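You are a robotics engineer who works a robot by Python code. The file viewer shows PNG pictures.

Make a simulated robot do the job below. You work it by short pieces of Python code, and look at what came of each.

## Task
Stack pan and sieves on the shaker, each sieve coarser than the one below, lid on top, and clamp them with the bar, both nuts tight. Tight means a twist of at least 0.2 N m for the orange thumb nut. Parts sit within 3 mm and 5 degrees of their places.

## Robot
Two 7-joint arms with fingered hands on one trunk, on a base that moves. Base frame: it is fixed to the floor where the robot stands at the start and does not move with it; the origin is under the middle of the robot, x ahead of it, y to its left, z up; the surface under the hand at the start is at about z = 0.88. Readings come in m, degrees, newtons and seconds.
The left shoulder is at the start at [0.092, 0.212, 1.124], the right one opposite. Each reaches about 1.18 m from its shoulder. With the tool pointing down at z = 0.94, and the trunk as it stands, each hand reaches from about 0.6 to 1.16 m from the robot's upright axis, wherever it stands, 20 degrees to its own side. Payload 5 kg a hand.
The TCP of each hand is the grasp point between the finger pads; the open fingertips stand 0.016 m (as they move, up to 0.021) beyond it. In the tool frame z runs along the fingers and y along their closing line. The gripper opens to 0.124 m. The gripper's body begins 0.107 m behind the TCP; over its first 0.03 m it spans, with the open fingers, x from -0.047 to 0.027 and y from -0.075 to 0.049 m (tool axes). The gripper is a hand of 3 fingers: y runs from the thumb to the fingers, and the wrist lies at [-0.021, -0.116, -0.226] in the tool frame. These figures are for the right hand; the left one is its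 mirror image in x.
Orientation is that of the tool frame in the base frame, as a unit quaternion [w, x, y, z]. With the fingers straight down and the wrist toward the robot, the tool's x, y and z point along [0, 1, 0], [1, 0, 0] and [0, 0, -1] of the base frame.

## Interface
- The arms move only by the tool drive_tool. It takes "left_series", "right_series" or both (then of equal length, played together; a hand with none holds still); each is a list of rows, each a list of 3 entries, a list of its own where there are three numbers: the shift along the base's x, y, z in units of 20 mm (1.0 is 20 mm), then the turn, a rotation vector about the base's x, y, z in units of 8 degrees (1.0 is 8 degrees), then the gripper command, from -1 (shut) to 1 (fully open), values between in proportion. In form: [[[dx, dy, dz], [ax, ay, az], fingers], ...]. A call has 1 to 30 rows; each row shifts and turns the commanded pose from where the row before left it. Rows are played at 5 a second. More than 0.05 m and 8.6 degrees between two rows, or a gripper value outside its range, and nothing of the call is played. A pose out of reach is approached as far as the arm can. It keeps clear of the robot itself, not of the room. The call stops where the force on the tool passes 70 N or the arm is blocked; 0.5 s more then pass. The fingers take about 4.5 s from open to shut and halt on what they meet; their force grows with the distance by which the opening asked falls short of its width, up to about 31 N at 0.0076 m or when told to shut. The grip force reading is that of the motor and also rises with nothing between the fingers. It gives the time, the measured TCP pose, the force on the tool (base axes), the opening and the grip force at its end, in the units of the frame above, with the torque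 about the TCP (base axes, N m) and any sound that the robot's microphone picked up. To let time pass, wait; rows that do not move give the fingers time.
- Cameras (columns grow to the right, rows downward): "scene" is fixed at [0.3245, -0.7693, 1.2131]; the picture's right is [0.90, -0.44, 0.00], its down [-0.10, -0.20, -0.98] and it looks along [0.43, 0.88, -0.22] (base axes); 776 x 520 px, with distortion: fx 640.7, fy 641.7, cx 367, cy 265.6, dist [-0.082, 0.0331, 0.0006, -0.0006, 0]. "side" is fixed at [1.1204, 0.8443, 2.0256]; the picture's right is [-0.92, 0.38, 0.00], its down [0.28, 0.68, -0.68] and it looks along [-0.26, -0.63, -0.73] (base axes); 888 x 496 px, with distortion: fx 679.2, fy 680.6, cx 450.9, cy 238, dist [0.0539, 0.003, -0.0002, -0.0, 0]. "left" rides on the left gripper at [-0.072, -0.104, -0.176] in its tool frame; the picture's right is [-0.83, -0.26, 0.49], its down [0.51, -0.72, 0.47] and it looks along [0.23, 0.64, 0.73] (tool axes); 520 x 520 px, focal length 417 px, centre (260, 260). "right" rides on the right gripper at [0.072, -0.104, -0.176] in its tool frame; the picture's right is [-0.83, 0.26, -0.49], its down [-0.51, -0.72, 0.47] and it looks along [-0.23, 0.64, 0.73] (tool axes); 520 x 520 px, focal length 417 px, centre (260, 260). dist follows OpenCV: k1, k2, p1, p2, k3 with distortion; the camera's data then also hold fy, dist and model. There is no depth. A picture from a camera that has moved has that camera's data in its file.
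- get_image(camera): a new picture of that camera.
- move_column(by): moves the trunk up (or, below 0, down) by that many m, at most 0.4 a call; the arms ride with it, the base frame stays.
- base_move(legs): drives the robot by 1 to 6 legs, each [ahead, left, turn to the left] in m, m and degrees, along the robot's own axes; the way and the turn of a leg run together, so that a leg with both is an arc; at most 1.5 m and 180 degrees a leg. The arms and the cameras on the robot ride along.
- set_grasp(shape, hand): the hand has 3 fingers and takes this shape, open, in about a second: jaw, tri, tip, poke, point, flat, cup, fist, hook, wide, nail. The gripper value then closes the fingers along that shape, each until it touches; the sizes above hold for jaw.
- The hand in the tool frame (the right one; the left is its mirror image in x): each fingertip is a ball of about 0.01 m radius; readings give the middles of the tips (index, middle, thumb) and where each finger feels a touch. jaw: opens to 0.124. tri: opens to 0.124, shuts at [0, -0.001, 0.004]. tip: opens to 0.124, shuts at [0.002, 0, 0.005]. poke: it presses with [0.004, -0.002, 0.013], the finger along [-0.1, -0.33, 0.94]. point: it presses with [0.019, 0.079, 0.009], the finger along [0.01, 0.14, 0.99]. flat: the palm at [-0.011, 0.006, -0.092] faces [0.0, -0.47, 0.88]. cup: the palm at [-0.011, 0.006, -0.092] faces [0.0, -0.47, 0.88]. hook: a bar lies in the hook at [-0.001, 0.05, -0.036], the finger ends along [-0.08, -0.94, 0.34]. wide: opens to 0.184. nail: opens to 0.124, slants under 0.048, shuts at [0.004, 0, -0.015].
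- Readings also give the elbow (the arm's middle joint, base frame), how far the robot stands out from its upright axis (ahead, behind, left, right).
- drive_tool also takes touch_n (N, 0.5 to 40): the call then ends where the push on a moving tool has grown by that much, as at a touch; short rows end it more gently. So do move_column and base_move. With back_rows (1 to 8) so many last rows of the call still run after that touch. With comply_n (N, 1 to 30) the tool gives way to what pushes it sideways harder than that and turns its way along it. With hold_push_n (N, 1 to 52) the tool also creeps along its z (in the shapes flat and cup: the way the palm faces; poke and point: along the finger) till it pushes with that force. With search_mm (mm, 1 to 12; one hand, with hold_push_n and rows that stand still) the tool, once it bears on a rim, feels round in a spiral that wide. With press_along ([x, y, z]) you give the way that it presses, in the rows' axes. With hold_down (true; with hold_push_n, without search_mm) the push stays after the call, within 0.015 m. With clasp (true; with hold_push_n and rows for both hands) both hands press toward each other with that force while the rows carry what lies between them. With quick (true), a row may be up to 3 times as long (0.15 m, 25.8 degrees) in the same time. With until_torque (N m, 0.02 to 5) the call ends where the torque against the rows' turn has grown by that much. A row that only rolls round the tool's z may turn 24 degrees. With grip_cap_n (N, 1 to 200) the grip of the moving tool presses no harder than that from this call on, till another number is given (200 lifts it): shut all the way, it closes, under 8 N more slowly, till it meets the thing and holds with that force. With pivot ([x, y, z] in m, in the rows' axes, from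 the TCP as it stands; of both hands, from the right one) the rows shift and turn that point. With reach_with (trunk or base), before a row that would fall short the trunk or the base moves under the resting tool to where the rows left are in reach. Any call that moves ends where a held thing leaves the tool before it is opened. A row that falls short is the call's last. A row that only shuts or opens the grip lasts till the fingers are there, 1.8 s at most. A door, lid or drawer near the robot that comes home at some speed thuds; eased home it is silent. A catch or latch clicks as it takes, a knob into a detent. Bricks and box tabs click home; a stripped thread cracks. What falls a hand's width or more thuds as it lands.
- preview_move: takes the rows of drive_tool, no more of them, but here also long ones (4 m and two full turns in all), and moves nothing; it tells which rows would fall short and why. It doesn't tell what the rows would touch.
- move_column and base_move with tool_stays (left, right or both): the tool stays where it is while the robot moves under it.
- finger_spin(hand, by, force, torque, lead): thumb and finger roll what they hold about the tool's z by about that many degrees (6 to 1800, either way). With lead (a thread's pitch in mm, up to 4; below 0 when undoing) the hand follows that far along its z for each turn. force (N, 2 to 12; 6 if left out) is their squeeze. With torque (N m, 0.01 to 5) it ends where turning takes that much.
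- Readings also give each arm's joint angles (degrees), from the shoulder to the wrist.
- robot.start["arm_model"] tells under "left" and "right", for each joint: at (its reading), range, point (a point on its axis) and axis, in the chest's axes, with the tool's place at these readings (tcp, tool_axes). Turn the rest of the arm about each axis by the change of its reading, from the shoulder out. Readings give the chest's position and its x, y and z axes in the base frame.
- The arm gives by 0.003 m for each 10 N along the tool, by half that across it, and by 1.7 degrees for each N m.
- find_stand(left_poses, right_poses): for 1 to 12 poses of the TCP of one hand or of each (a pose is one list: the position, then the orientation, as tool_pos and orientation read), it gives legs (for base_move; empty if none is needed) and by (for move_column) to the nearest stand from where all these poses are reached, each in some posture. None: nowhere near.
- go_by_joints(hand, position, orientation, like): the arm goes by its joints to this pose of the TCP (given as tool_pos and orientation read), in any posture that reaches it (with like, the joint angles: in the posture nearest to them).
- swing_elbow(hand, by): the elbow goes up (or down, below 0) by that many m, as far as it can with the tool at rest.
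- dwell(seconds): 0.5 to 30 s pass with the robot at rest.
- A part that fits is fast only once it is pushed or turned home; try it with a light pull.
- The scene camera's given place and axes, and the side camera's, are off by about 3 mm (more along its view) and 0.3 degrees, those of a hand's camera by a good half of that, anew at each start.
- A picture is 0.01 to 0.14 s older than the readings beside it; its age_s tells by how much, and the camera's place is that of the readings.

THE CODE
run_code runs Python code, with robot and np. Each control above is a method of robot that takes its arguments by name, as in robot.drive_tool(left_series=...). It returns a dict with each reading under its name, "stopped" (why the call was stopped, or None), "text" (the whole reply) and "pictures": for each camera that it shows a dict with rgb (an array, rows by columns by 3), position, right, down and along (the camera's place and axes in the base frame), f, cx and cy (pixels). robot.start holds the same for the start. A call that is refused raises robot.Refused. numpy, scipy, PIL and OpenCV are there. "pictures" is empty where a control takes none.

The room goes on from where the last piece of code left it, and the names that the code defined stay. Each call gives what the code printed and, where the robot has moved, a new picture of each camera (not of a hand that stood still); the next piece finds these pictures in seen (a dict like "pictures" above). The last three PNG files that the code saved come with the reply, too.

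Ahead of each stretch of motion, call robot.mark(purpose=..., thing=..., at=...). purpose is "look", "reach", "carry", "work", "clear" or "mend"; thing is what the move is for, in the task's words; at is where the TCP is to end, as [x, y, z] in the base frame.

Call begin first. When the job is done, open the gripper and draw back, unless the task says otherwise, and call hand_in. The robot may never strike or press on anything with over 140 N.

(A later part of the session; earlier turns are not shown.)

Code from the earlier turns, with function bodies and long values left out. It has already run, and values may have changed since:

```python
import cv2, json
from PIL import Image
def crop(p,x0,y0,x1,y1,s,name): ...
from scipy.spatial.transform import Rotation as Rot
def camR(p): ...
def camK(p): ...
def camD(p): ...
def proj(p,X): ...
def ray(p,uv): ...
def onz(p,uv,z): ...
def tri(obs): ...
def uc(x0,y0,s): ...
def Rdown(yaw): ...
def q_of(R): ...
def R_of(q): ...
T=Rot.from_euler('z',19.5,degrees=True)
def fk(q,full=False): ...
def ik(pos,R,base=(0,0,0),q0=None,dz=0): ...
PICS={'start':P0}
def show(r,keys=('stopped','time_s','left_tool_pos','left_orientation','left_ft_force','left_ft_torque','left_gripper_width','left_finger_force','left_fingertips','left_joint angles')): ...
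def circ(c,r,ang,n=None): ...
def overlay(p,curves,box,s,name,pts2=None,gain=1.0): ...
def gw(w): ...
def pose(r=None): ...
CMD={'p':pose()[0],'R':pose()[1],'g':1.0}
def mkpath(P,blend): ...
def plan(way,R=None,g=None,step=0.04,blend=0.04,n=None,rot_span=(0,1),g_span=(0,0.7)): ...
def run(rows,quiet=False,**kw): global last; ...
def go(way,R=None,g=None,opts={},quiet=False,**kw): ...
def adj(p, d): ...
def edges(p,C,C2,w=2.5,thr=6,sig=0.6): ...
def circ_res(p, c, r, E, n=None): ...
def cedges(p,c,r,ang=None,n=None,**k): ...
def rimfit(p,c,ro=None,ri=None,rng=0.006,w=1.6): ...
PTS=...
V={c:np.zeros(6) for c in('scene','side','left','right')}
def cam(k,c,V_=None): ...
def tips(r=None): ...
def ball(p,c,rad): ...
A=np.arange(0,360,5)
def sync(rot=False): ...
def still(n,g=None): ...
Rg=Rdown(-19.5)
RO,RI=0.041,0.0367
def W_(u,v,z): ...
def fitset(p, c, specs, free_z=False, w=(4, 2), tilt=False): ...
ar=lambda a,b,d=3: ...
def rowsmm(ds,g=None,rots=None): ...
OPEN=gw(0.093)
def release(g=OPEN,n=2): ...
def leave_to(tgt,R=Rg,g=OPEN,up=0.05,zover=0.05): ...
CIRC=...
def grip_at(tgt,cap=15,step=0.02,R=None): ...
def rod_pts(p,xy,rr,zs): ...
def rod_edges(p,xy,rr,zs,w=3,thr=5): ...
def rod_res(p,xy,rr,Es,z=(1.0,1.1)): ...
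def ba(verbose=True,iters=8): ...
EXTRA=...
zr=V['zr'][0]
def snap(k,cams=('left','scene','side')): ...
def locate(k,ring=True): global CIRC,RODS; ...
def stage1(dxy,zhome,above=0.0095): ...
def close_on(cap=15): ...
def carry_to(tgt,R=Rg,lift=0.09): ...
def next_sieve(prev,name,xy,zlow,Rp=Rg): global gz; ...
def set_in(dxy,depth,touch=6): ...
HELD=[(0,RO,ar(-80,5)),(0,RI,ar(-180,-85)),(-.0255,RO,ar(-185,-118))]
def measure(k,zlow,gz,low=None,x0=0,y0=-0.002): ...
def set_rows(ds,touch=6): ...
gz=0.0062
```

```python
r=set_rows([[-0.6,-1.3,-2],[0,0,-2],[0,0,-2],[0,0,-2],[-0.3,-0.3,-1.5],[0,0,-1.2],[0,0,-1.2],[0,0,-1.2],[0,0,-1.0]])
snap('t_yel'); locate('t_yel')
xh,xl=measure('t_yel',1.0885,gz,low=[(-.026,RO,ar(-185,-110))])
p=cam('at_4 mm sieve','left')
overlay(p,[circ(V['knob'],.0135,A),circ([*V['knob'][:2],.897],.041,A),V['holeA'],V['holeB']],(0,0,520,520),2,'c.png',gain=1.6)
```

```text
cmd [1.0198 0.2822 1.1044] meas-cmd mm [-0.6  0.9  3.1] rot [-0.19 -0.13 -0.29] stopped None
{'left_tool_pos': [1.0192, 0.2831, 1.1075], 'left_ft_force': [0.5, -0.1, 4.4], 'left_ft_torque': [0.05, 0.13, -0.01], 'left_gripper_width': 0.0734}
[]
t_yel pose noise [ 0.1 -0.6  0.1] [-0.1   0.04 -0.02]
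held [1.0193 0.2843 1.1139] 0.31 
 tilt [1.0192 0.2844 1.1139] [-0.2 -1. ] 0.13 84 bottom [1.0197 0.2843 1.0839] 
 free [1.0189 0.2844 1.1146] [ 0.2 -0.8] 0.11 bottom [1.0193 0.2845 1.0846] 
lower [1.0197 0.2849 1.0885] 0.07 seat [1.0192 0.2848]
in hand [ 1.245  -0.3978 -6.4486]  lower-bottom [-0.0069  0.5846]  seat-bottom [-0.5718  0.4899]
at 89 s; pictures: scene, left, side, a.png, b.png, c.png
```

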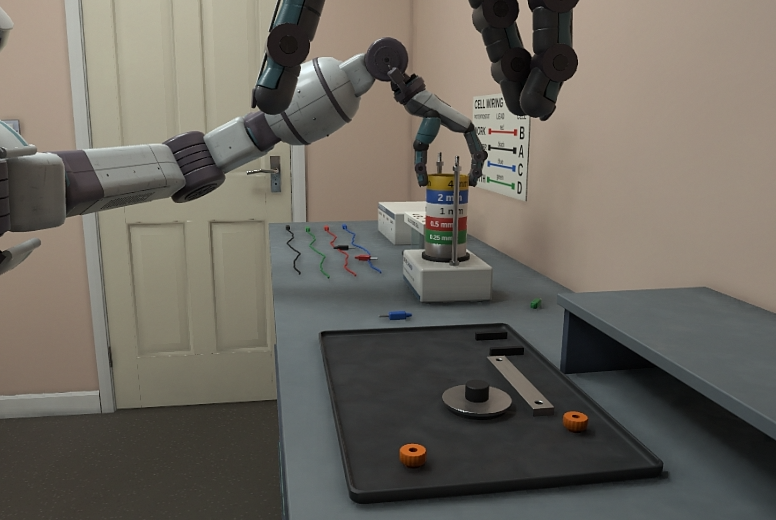

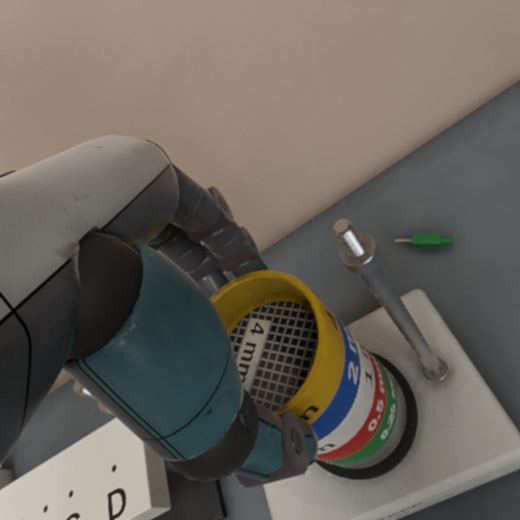

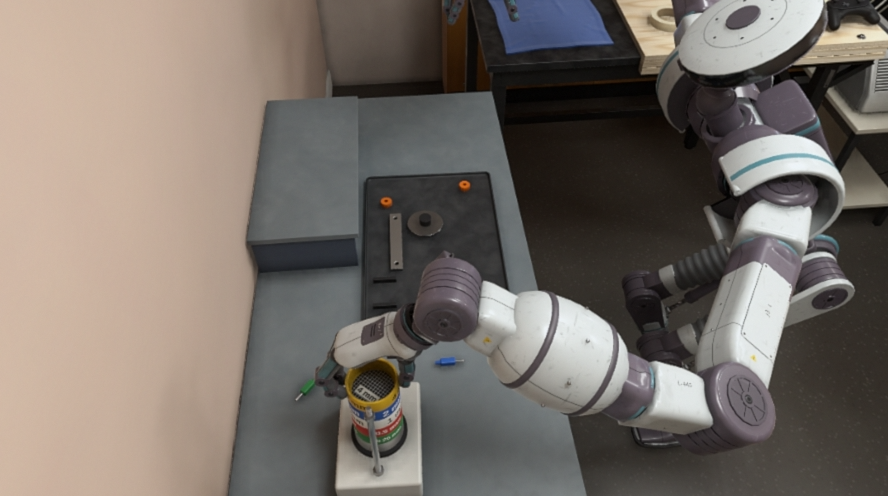

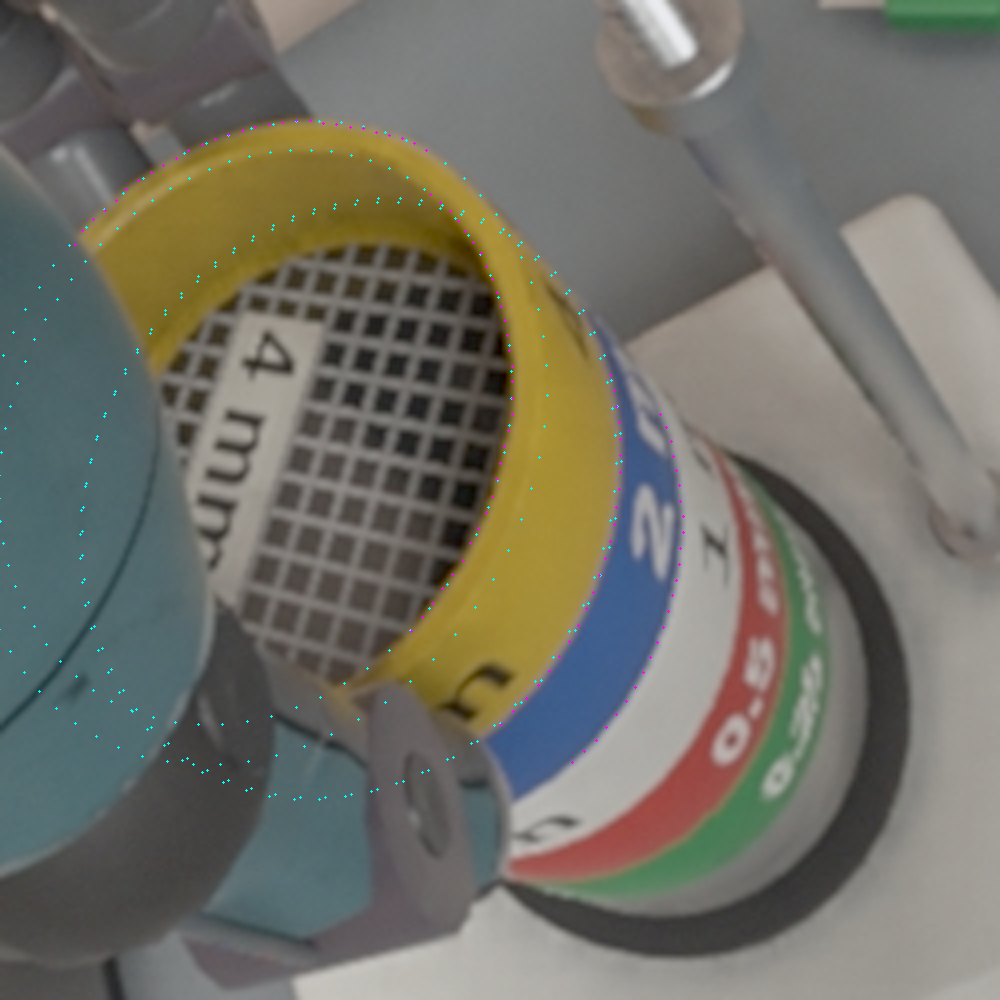

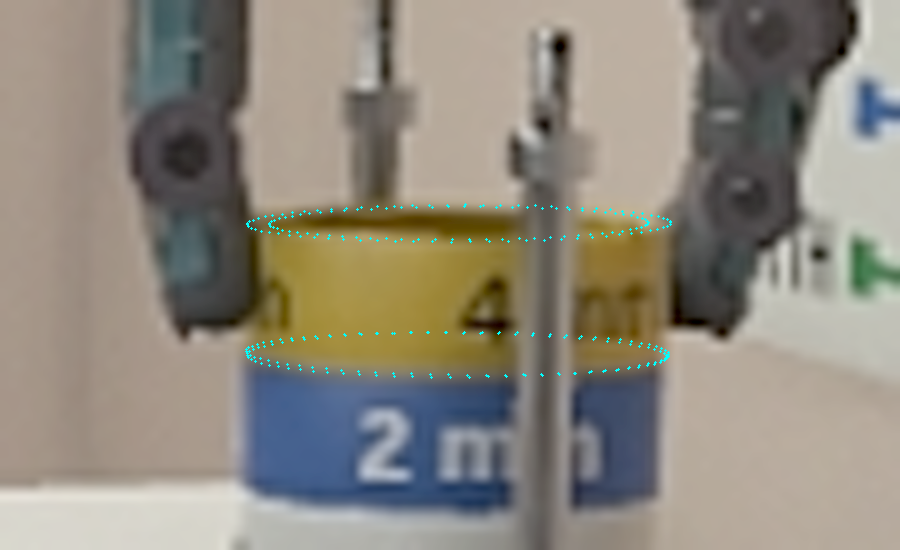

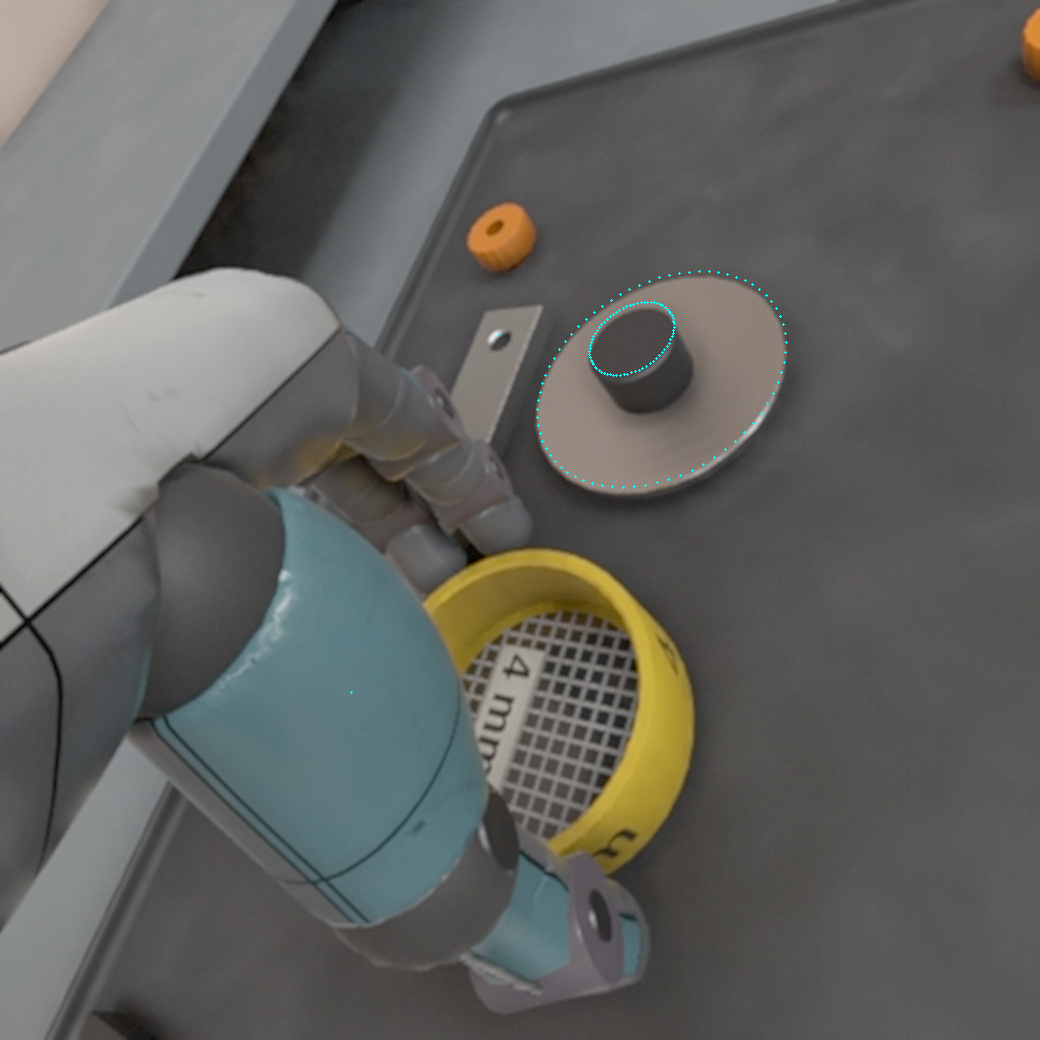

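```python
for k,os_ in (('at_4 mm sieve',['yellow']),('at_2 mm sieve',['blue']),('at_0.5 mm sieve',['red']),('at_1 mm sieve',['yellow'])):
    p=cam(k,'left')
    for o in os_:
        x,Eo,Ei,m=rimfit(p,np.r_[V[o],zr],rng=0.004); print(k,o,((x[:2]-V[o])*1000).round(1),x[2:],len(Eo),len(Ei),round(m,2))
        if abs(x[2]-.041)<.0007 and abs(x[3]-.0367)<.0007: CIRC+=[(k,'left',o,'zr','ro',Eo),(k,'left',o,'zr','ri',Ei)]
V.update(zl=np.array([.897]),rl=np.array([.041]))
for k,c_ in (('at_4 mm sieve','left'),('at_2 mm sieve','left'),('at_1 mm sieve','left'),('g_pan','left'),('pre_pan','left'),('start','right')):
    p=cam(k,c_); x,E,m=fitset(p,[*V['knob'][:2],.897],[(0,.041,ar(0,360,5))],w=(5,2)); print(k,((x[:2]-V['knob'][:2])*1000).round(1),m,len(E))
    CIRC.append((k,c_,'knob','zl','rl',E))
def tile(items,s=10,h=14,name='a.png'):
    ims=[];org=[]
    for k,X in items:
        p=cam(k,'left'); u=proj(p,X)[0]; x0,y0=(u.round()-h).astype(int)
        pad=cv2.copyMakeBorder(p['rgb'],600,600,600,600,cv2.BORDER_CONSTANT)
        im=cv2.resize(pad[600+y0:600+y0+2*h,600+x0:600+x0+2*h],None,fx=s,fy=s,interpolation=cv2.INTER_CUBIC)
        im=(255*(im/255.)**(1/1.5)).astype(np.uint8)
        cv2.drawMarker(im,tuple(((u-[x0,y0])*s).round().astype(int).tolist()),(0,255,255),cv2.MARKER_CROSS,10,1); ims.append(im); org.append((x0,y0))
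    Image.fromarray(np.concatenate(ims,1)).save(name); return org
it=[('at_4 mm sieve','holeA'),('at_4 mm sieve','nutB'),('at_2 mm sieve','nutA'),('at_2 mm sieve','nutB'),('at_1 mm sieve','holeB'),('at_1 mm sieve','holeA')]
for k,n in it:
    p=cam(k,'left'); x,E,m=fitset(p,V[n],[(0,.005 if 'hole' in n else .0041,ar(0,360,15))],w=(3,2,1.5)); print(k,n,((x[:2]-V[n][:2])*1000).round(1),m,len(E))
    if m<0.45 and len(E)>14: PTS[n].append((k,'left',proj(p,x[:3])[0]))
ba(); zr=V['zr'][0]
org=tile([(k,V[n]) for k,n in it],s=9)
```

```text
at_4 mm sieve yellow [-0.7  2.6] [0.0411 0.0366] 39 50 0.31
at_2 mm sieve blue [0.  0.5] [0.0415 0.0369] 36 50 0.24
at_0.5 mm sieve red [-0.7  0.1] [0.0411 0.0365] 42 51 0.26
at_1 mm sieve yellow [1.5 0.4] [0.0413 0.0366] 63 52 0.28
at_4 mm sieve [0.2 2.4] 0.22 72
at_2 mm sieve [ 0.8 -0.6] 0.31 54
Traceback (most recent call last):
  File "code38", line 9, in <module>
    p=cam(k,c_); x,E,m=fitset(p,[*V['knob'][:2],.897],[(0,.041,ar(0,360,5))],w=(5,2)); print(k,((x[:2]-V['knob'][:2])*1000).round(1),m,len(E))
                       ~~~~~~^^^^^^^^^^^^^^^^^^^^^^^^^^^^^^^^^^^^^^^^^^^^^^^^^^^^^^^^
  File "code16", line 12, in fitset
    s=least_squares(f,x[m],loss='cauchy',f_scale=0.4,x_scale=0.001); x[m]=s.x
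  File "code16", line 11, in f
    return np.concatenate([circ_res(p,cen(xx,dz),rr,E,xx[3:]) for (dz,rr,an),E in zip(specs,Es) if len(E)])
           ~~~~~~~~~~~~~~^^^^^^^^^^^^^^^^^^^^^^^^^^^^^^^^^^^^^^^^^^^^^^^^^^^^^^^^^^^^^^^^^^^^^^^^^^^^^^^^^^
ValueError: need at least one array to concatenate
at 89 s; pictures: none, as the robot has not moved
```

```python
for k,c_ in (('g_pan','left'),('pre_pan','left'),('start','right')):
    p=cam(k,c_); x,E,m=fitset(p,[*V['knob'][:2],.897],[(0,.041,ar(0,360,5))],w=(3,2)); print(k,((x[:2]-V['knob'][:2])*1000).round(1),m,len(E))
    CIRC.append((k,c_,'knob','zl','rl',E))
def tile(items,s=10,h=14,name='a.png'):
    ims=[];org=[]
    for k,X in items:
        p=cam(k,'left'); u=proj(p,X)[0]; x0,y0=(u.round()-h).astype(int)
        pad=cv2.copyMakeBorder(p['rgb'],600,600,600,600,cv2.BORDER_CONSTANT)
        im=cv2.resize(pad[600+y0:600+y0+2*h,600+x0:600+x0+2*h],None,fx=s,fy=s,interpolation=cv2.INTER_CUBIC)
        im=(255*(im/255.)**(1/1.5)).astype(np.uint8)
        cv2.drawMarker(im,tuple(((u-[x0,y0])*s).round().astype(int).tolist()),(0,255,255),cv2.MARKER_CROSS,10,1); ims.append(im); org.append((x0,y0))
    Image.fromarray(np.concatenate(ims,1)).save(name); return org
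it=[]
for k,n in [('at_4 mm sieve','holeA'),('at_4 mm sieve','nutB'),('at_2 mm sieve','nutA'),('at_2 mm sieve','nutB'),('at_2 mm sieve','holeA'),('at_1 mm sieve','holeB')]:
    try:
        p=cam(k,'left'); x,E,m=fitset(p,V[n],[(0,.005 if 'hole' in n else .0041,ar(0,360,15))],w=(3,2,1.5)); print(k,n,((x[:2]-V[n][:2])*1000).round(1),m,len(E))
        if m<0.45 and len(E)>14: PTS[n].append((k,'left',proj(p,x[:3])[0])); it.append((k,n))
    except Exception as e: print(k,n,'skip')
ba(); zr=V['zr'][0]
org=tile([(k,V[n]) for k,n in it],s=9)
print({k[1]:((V[k][:3]*1000).round(1).tolist(),np.degrees(V[k][3:]).round(2).tolist()) for k in V if isinstance(k,tuple) and k[1].startswith('at')})
ks=['h_green','h_red','t_red','h_white','h_blue','h_yel']
org=tile([(k,np.r_[V['rodR'][:2],1.155]) for k in ks],s=7,h=20,name='b.png')
```

```text
g_pan [ 0.5 -0.7] 0.28 29
pre_pan [ 0.2 -0.3] 0.11 27
start [0.4 0.1] 0.15 72
at_4 mm sieve holeA [-0.1  2.9] 0.3 18
at_4 mm sieve nutB [-0.1  3. ] 0.24 24
at_2 mm sieve nutA [-0.1 -0.9] 0.18 24
at_2 mm sieve nutB [ 0.7 -0.8] 0.23 24
at_2 mm sieve holeA [-2.3  2.7] 0.07 13
at_1 mm sieve holeB [0.1 2.1] 0.14 13
scene [ 4.5 -2.2  0.8] [ 0.03  0.03 -0.05] +- [1.  1.4 1.2]
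side [-2.8 -0.5  1.9] [-0.07 -0.09  0.21] +- [1.8 2.  2.4]
left [0.2 1.1 1.1] [ 0.17 -0.    0.02] +- [0.8 0.8 1.1]
right [-1.1 -0.8 -1.5] [-0.04  0.11 -0.06] +- [1.2 1.1 1.2]
pan [0.7313 0.0358]; white [ 0.8412 -0.0052]; yellow [ 0.7886 -0.091 ]; blue [ 0.6816 -0.0667]; green [ 0.6492 -0.1624]; red [ 0.7182 -0.303 ]; zr [0.9186]; ro [0.0411]; ri [0.0367]; rodR [0.9972 0.2199 1.1538]; rodL [1.0434 0.3518 1.1538]; baseR [0.9973 0.22   0.9549]; baseL [1.0434 0.3519 0.955 ]; nutA [ 0.6198 -0.278   0.9023]; nutB [ 0.8153 -0.2952  0.9023]; holeA [ 0.8124 -0.2388  0.8965]; holeB [ 0.856  -0.106   0.8965]; knob [ 0.7534 -0.1972  0.9141]; seat [1.0203 0.2858]; zt [0.9591]; zb [0.9507]; rro [0.0475]; rr [0.0049]; rodRtop [1.155]; zl [0.8969]; rl [0.0409]; 
{'at_2 mm sieve': ([0.0, 0.5, 0.1], [0.09, -0.0, -0.01]), 'at_4 mm sieve': ([-0.3, -0.6, 0.1], [-0.09, -0.03, -0.04]), 'at_0.5 mm sieve': ([-0.1, -0.3, 0.1], [-0.04, 0.01, -0.0]), 'at_1 mm sieve': ([0.8, 0.4, -0.3], [0.04, -0.11, -0.02])}
at 89 s; pictures: a.png, b.png
```

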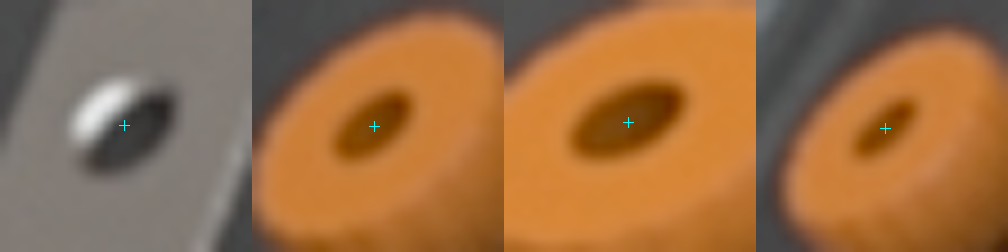

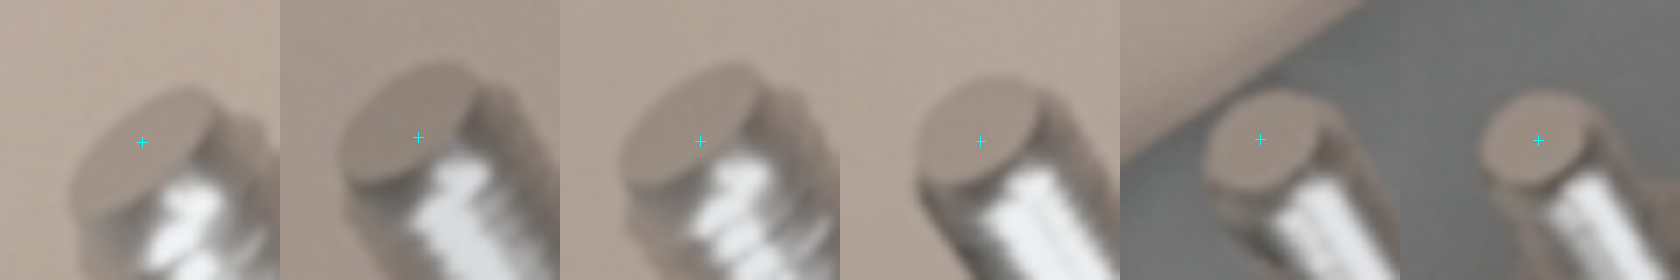

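```python
cs=[(143,152),(409-280,121),(692-560,126),(983-840,130),(1266-1120,141),(1537-1400,137)]
PTS['topR']=[(k,'left',np.array(o)+np.array(c)/7) for k,o,c in zip(ks,org,cs)]
V['topR']=np.r_[V['rodR'][:2],1.155]; V.pop('rodRtop',None)
EXTRA.append((['rodR','topR'],lambda:V['rodR'][:2]-V['topR'][:2],.00005,None))
ba(); zr=V['zr'][0]
def leave_to(tgt,R=Rg,g=OPEN,up=0.05,zover=0.05,g_span=(0.25,0.6)):
    p0=CMD['p'].copy(); u0,v0,_=T.apply(p0)
    way=[p0+[0,0,up],W_(0.73,v0,p0[2]+up),np.array(tgt)+[0,0,zover],tgt]
    return plan(way,R,g,blend=[0.018,0.07,0.05],step=0.042,rot_span=(0.3,0.9),g_span=g_span)[0]
robot.mark(purpose='clear',thing='4 mm sieve',at=(pose()[0]+[0,0,0.05]).tolist())
r=run(still(1,OPEN),quiet=True); assert r['left_gripper_width']>0.08
tgt=np.r_[V['knob'][:2],0.9135]-Rg.apply([0.0025,-0.002,0])
rows=leave_to(tgt,g=gw(0.042),zover=0.085); t=robot.preview_move(left_series=rows)['text']; print(t); assert t.startswith('every row')
robot.mark(purpose='reach',thing='lid',at=tgt.tolist())
r=run(rows)
```

```text
scene [ 4.6 -2.2  0.8] [ 0.03  0.03 -0.05] +- [1.  1.4 1.2]
side [-2.7 -0.5  2.1] [-0.07 -0.09  0.21] +- [1.8 2.  2.3]
left [0.2 1.1 1.1] [ 0.17 -0.01  0.02] +- [0.8 0.8 1.1]
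right [-1.1 -0.8 -1.4] [-0.04  0.11 -0.06] +- [1.2 1.1 1.2]
pan [0.7313 0.0358]; white [ 0.8411 -0.0052]; yellow [ 0.7886 -0.091 ]; blue [ 0.6816 -0.0668]; green [ 0.6492 -0.1624]; red [ 0.7182 -0.303 ]; zr [0.9186]; ro [0.0411]; ri [0.0367]; rodR [0.9972 0.2199 1.1538]; rodL [1.0433 0.3518 1.1538]; baseR [0.9972 0.22   0.9549]; baseL [1.0433 0.3518 0.955 ]; nutA [ 0.6198 -0.278   0.9023]; nutB [ 0.8153 -0.2952  0.9023]; holeA [ 0.8124 -0.2388  0.8965]; holeB [ 0.856  -0.106   0.8965]; knob [ 0.7534 -0.1972  0.9141]; seat [1.0203 0.2858]; zt [0.9592]; zb [0.9509]; rro [0.0475]; rr [0.0049]; zl [0.897]; rl [0.0409]; topR [0.9972 0.2199 1.1553]; 
cmd [1.0198 0.2822 1.1044] meas-cmd mm [-0.5  0.8  3.1] rot [-0.19 -0.13 -0.29] stopped None
every row is in reach
left fingertips at the last pose, as now bent (base frame): [[0.804, -0.227, 0.908], [0.813, -0.203, 0.908], [0.7, -0.18, 0.91]]
time_s: 95.8
left_tool_pos: [0.7545, -0.1998, 0.9139]
left_orientation: [0.002, 0.818, 0.575, 0.0]
left_ft_force: [0.8, 0.1, 0.8]
left_ft_torque: [-0.01, 0.02, 0.0]
left_gripper_width: 0.0425
left_finger_force: 0.1
left_shape: jaw
left_fingertips: [[-0.0077, 0.0312, 0.0049], [0.0146, 0.0312, 0.0055], [-0.0002, -0.0325, 0.003]]
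left_joint angles: [112.9, 33.4, -74.4, 112.0, 48.4, -92.3, 73.1]
left_elbow: [0.6726, 0.2916, 1.0532]
left joints allow a turn about the tool's z of: [230.0, -130.0]
robot x, y, heading: [0.0455, 0.0533, -20.6]
cmd [ 0.7545 -0.2002  0.9135] meas-cmd mm [0.  0.4 0.4] rot [-0.19 -0.13 -0.29] stopped None
at 96 s; pictures: scene, left, side
```

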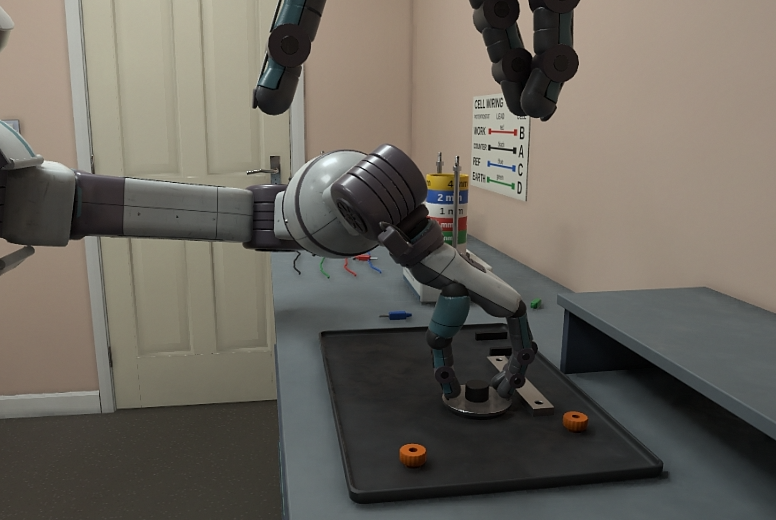

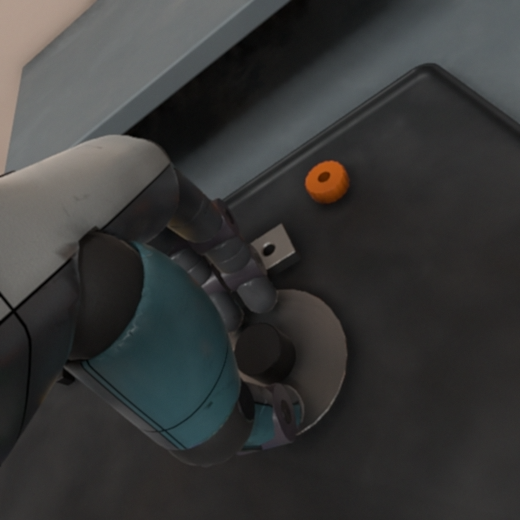

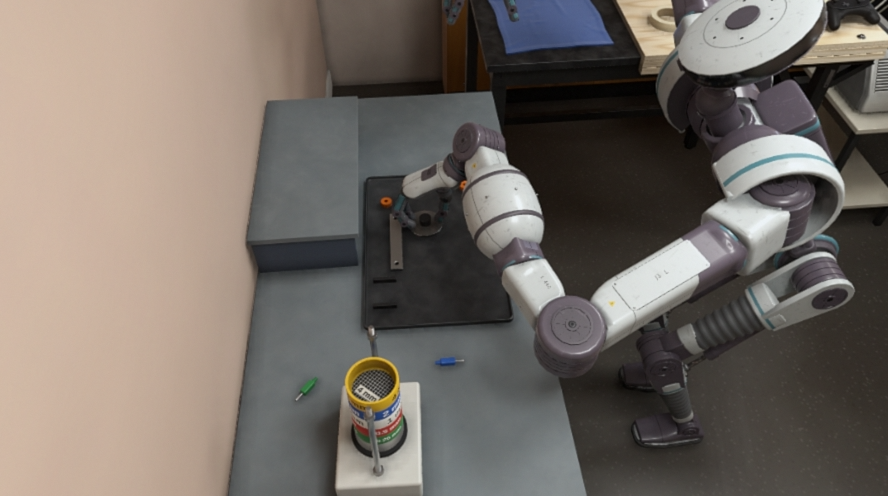

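```python
PICS['at_lid']=dict(seen)
r=close_on(13); snap('g_lid')
assert 0.012<r['left_gripper_width']<0.03 and r['left_finger_force']>8
p=cam('g_lid','left'); LID=[(0,.0409,ar(-170,-25))]
xl0,E,m=fitset(p,[*V['knob'][:2],.897],LID,w=(5,3,2)); xl1,E,m1=fitset(p,xl0[:3],LID,w=(3,2),tilt=True); tp,tR=pose()
inh=tR.inv().apply(xl0[:3]-tp); print('lid in hand',inh,m,np.degrees(xl1[3:]),m1)
overlay(p,[circ(xl0[:3],.0409,A),circ(xl0[:3]+[0,0,.0172],.0135,A)],(200,240,400,470),4,'a.png',E,gain=1.8)
overlay(cam('g_lid','scene'),[],(420,340,560,430),8,'b.png',gain=1.8)
assert len(r['left_touch'])==3 and m<0.5
zh=1.114+(tp[2]-0.8926)
tgt=np.r_[np.array([1.0202,0.2855])-Rg.apply(inh)[:2],zh+0.012]
robot.mark(purpose='carry',thing='lid',at=[*tgt[:2],zh])
r=carry_to(tgt)
snap('h_lid'); locate('h_lid')
```

```text
cmd [ 0.7545 -0.2002  0.9135] meas-cmd mm [0.5 0.1 0.6] rot [-0.25 -0.04 -0.13] stopped None
{'left_tool_pos': [0.755, -0.2001, 0.9141], 'left_gripper_width': 0.0201, 'left_finger_force': 9.0, 'left_fingertips': [[-0.0088, 0.0191, 0.005], [0.0165, 0.0157, 0.0045], [0.0, -0.0212, 0.0038]], 'left_touch': [[-0.0059, 0.0139, 0.0064], [0.0106, 0.0106, 0.0052], [0.0003, -0.0144, 0.0033]], 'left_ft_force': [0.7, 0.0, 0.4]}
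lid in hand [0.0023 0.0001 0.0171] 0.18 [-0.998   0.0209] 0.15
cmd [1.0193 0.2834 1.1475] meas-cmd mm [ 0.6 -0.1  1.4] rot [-0.07  0.09 -0.29] stopped None
{'left_tool_pos': [1.0199, 0.2833, 1.1489], 'left_gripper_width': 0.0186, 'left_finger_force': 12.9, 'left_touch': [[-0.005, 0.0129, 0.0054], [0.0114, 0.0087, 0.005], [-0.0008, -0.0145, 0.0032]], 'left_ft_force': [-0.2, 0.4, -1.4], 'left_elbow': [0.5823, 0.5163, 1.1431]}
h_lid pose noise [ 0.2 -0.2 -0.1] [-0.02 -0.03 -0.  ]
at 103 s; pictures: scene, left, side, a.png, b.png
```

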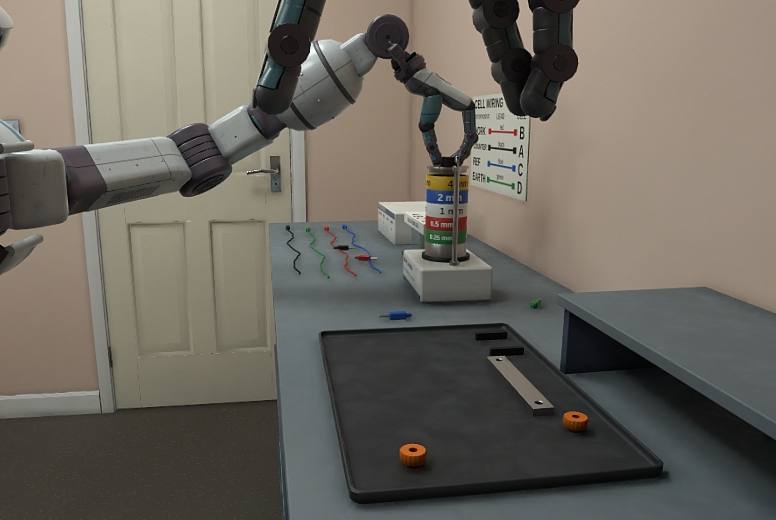

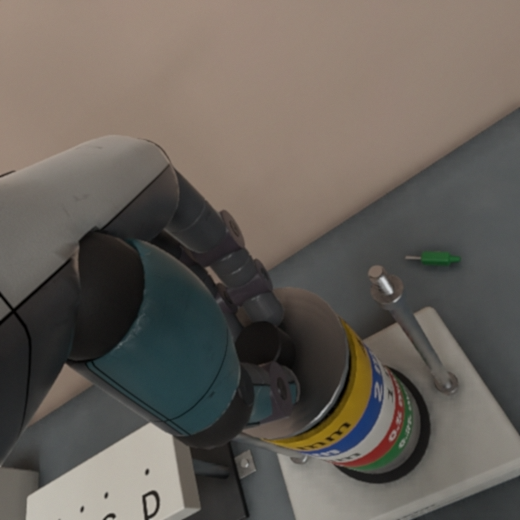

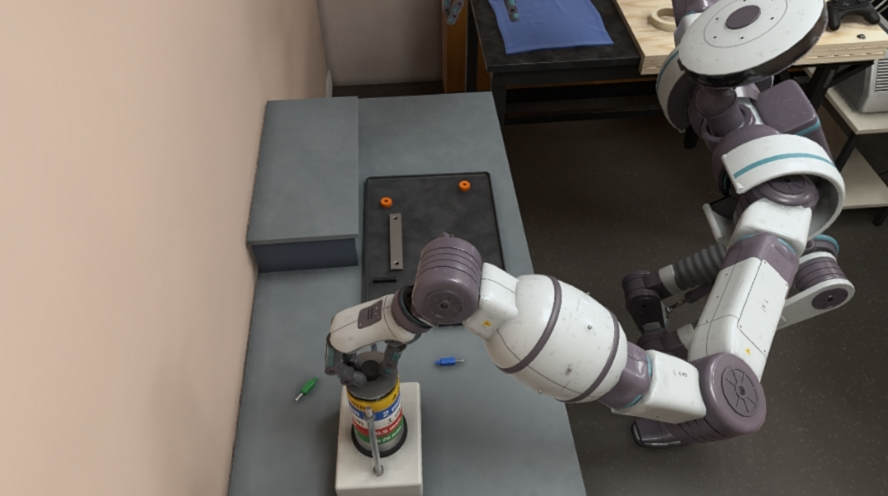

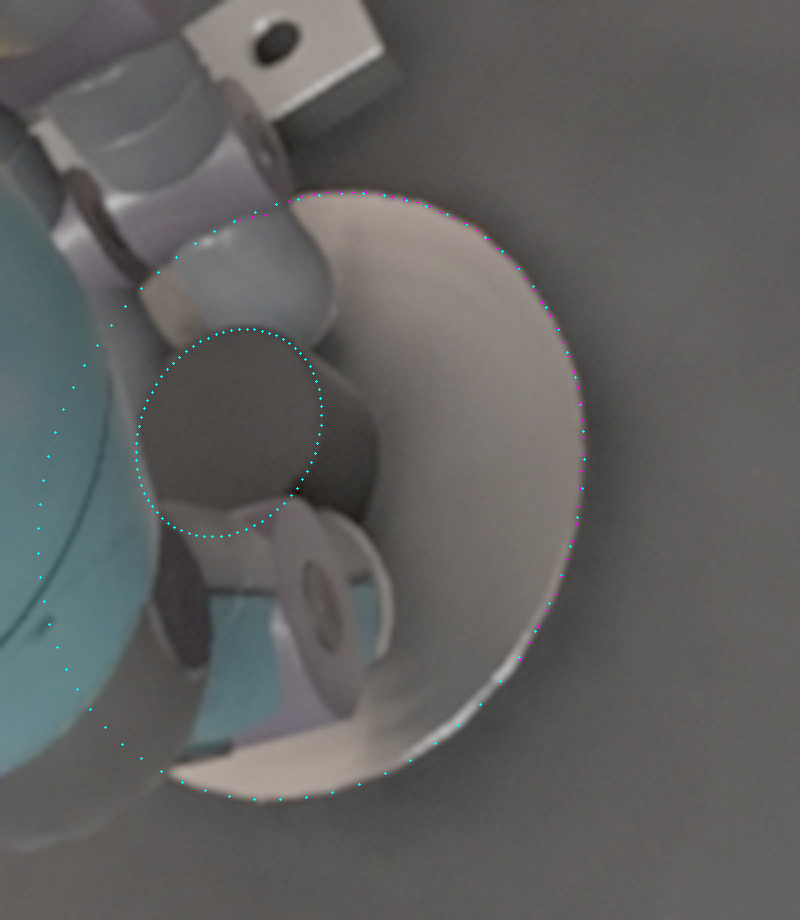

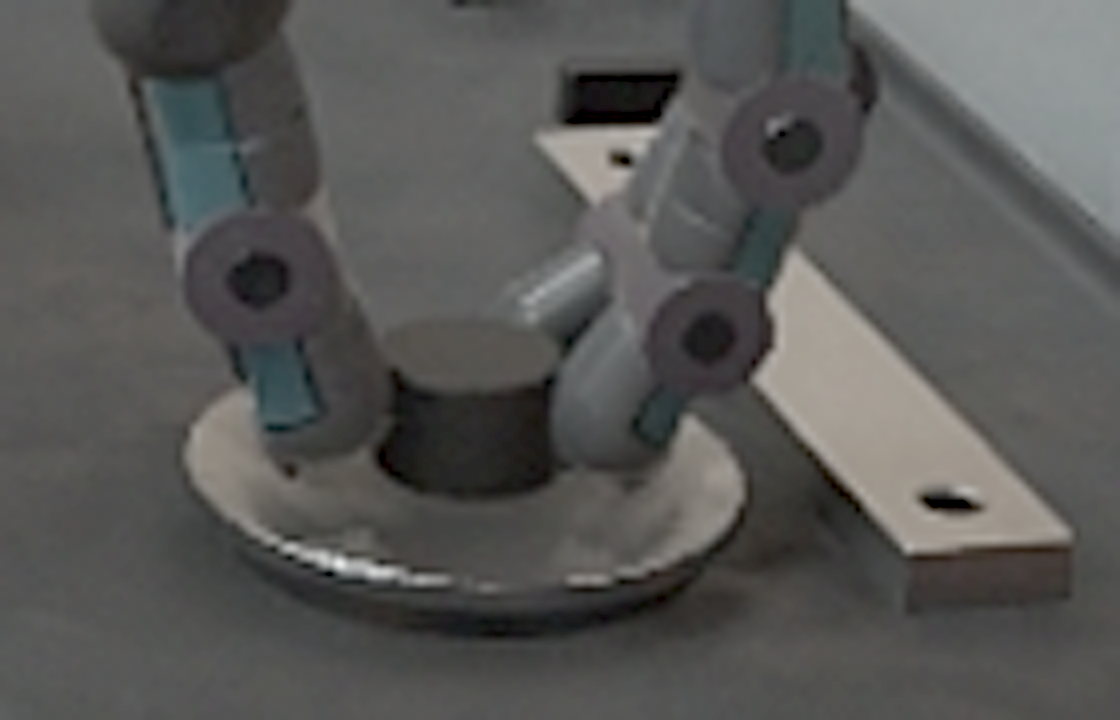

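```python
def lidfit(k):
    p=cam(k,'left'); tp,tR=pose(); sp=[(0,.0409,ar(-215,-25))]
    x0,E,m=fitset(p,tp+tR.apply(inh),sp,w=(4,2,1.5)); x1,E,m1=fitset(p,x0[:3],sp,w=(2,1.5),tilt=True)
    xl,E2,m2=fitset(p,[*V['seat'],1.114],[(-.026,RO,ar(-195,-105))],w=(3,2))
    print(x0[:3],m,x1[:3],np.degrees(x1[3:]),m1,'lower',xl[:3],m2,'d',(xl[:2]-x1[:2])*1000,'seat',(V['seat']-x1[:2])*1000)
    cur=[circ(x1[:3],.0409,A,x1[3:]),circ(x1[:3]+Rot.from_rotvec([*x1[3:],0]).apply([0,0,.0172]),.0135,A),circ(xl[:3],RO,A)]
    overlay(p,cur,(200,250,440,490),4,'a.png',np.r_[E,E2],gain=1.8)
    overlay(cam(k,'scene'),cur,(405,135,490,195),12,'b.png',gain=1.5)
lidfit('h_lid')
```

```text
[1.0207 0.2858 1.1318] 0.43 [1.0208 0.286  1.1318] [ 1.3228 -0.2612] 0.36 lower [1.0202 0.2854 1.114 ] 0.07 d [-0.5931 -0.536 ] seat [-0.5068 -0.1588]
at 103 s; pictures: a.png, b.png
```

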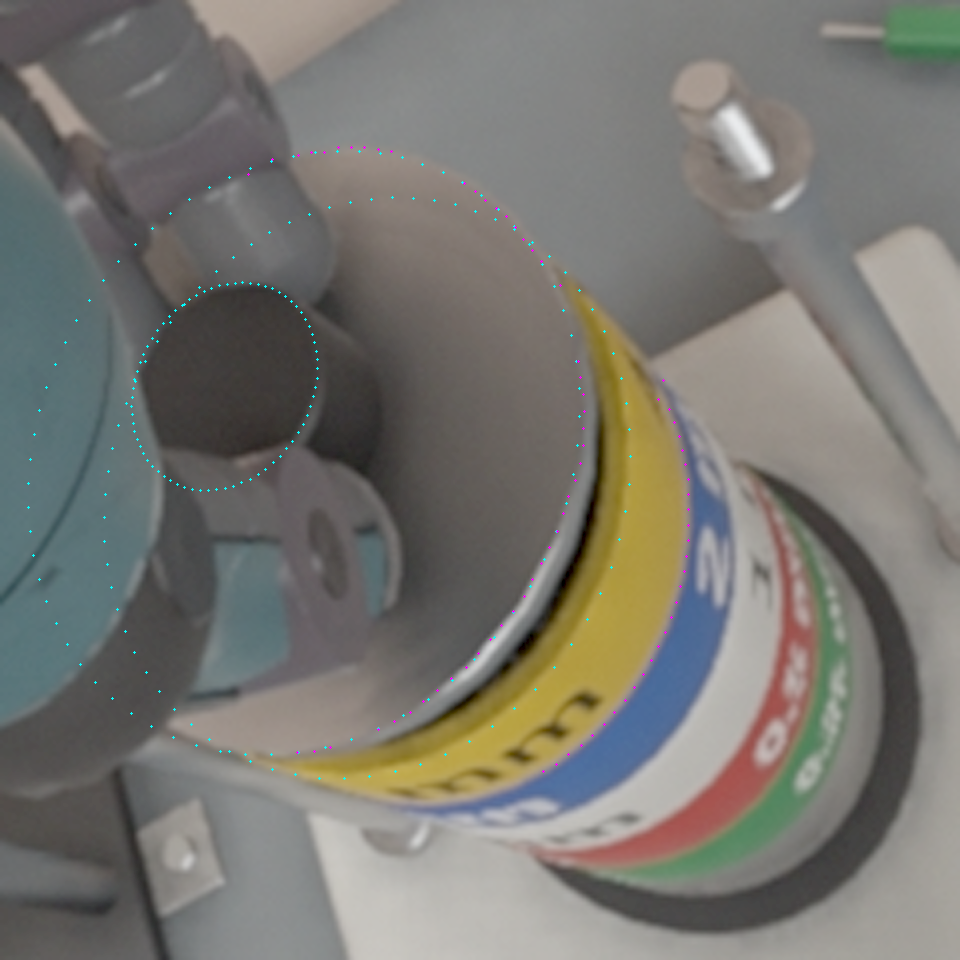

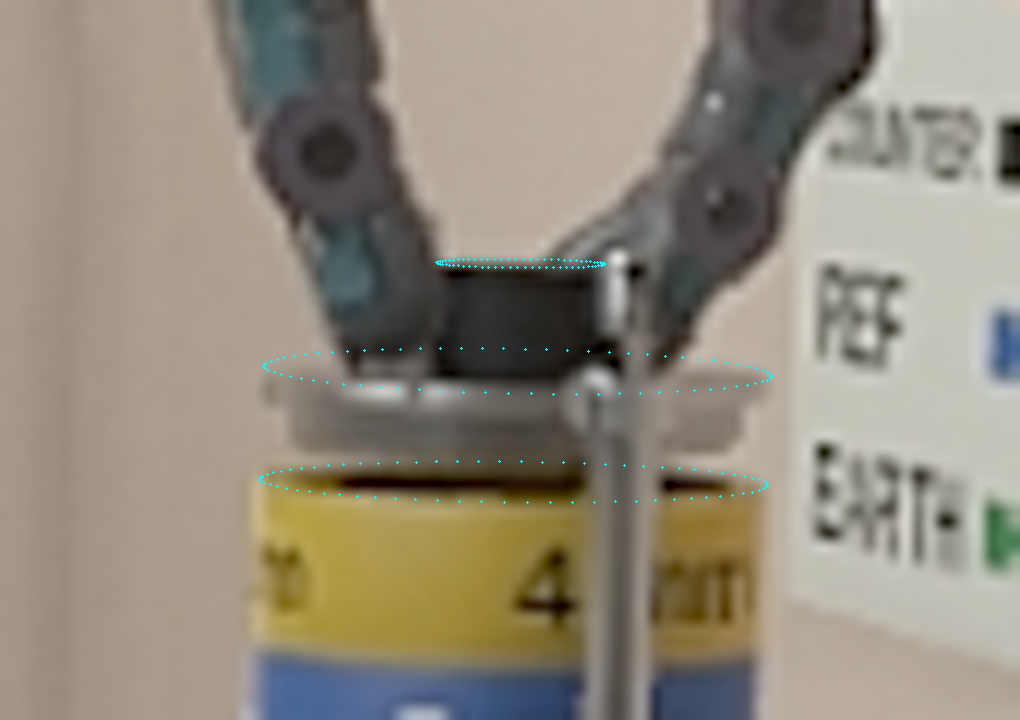

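```python
r=set_rows([[-0.7,-0.2,-2.5],[0,0,-2.5],[0,0,-2],[0,0,-2],[0,0,-1.5],[0,0,-1.2],[0,0,-1.2],[0,0,-1.2],[0,0,-1.0],[0,0,-0.8]])
snap('t_lid'); locate('t_lid'); lidfit('t_lid')
```

```text
cmd [1.0186 0.2832 1.1316] meas-cmd mm [-1.2  1.5  2.8] rot [-0.25 -0.04 -0.29] stopped None
{'left_tool_pos': [1.0174, 0.2847, 1.1344], 'left_ft_force': [0.2, -0.1, 3.6], 'left_ft_torque': [0.0, 0.05, 0.0], 'left_gripper_width': 0.0189}
[]
t_lid pose noise [ 0.3 -0.1 -0.1] [ 0.01 -0.05  0.01]
[1.0181 0.2848 1.1173] 0.3 [1.0184 0.2849 1.1173] [ 0.214 -1.306] 0.2 lower [1.0194 0.2854 1.114 ] 0.08 d [1.0266 0.4744] seat [1.9219 0.9163]
at 105 s; pictures: scene, left, side, a.png, b.png
```

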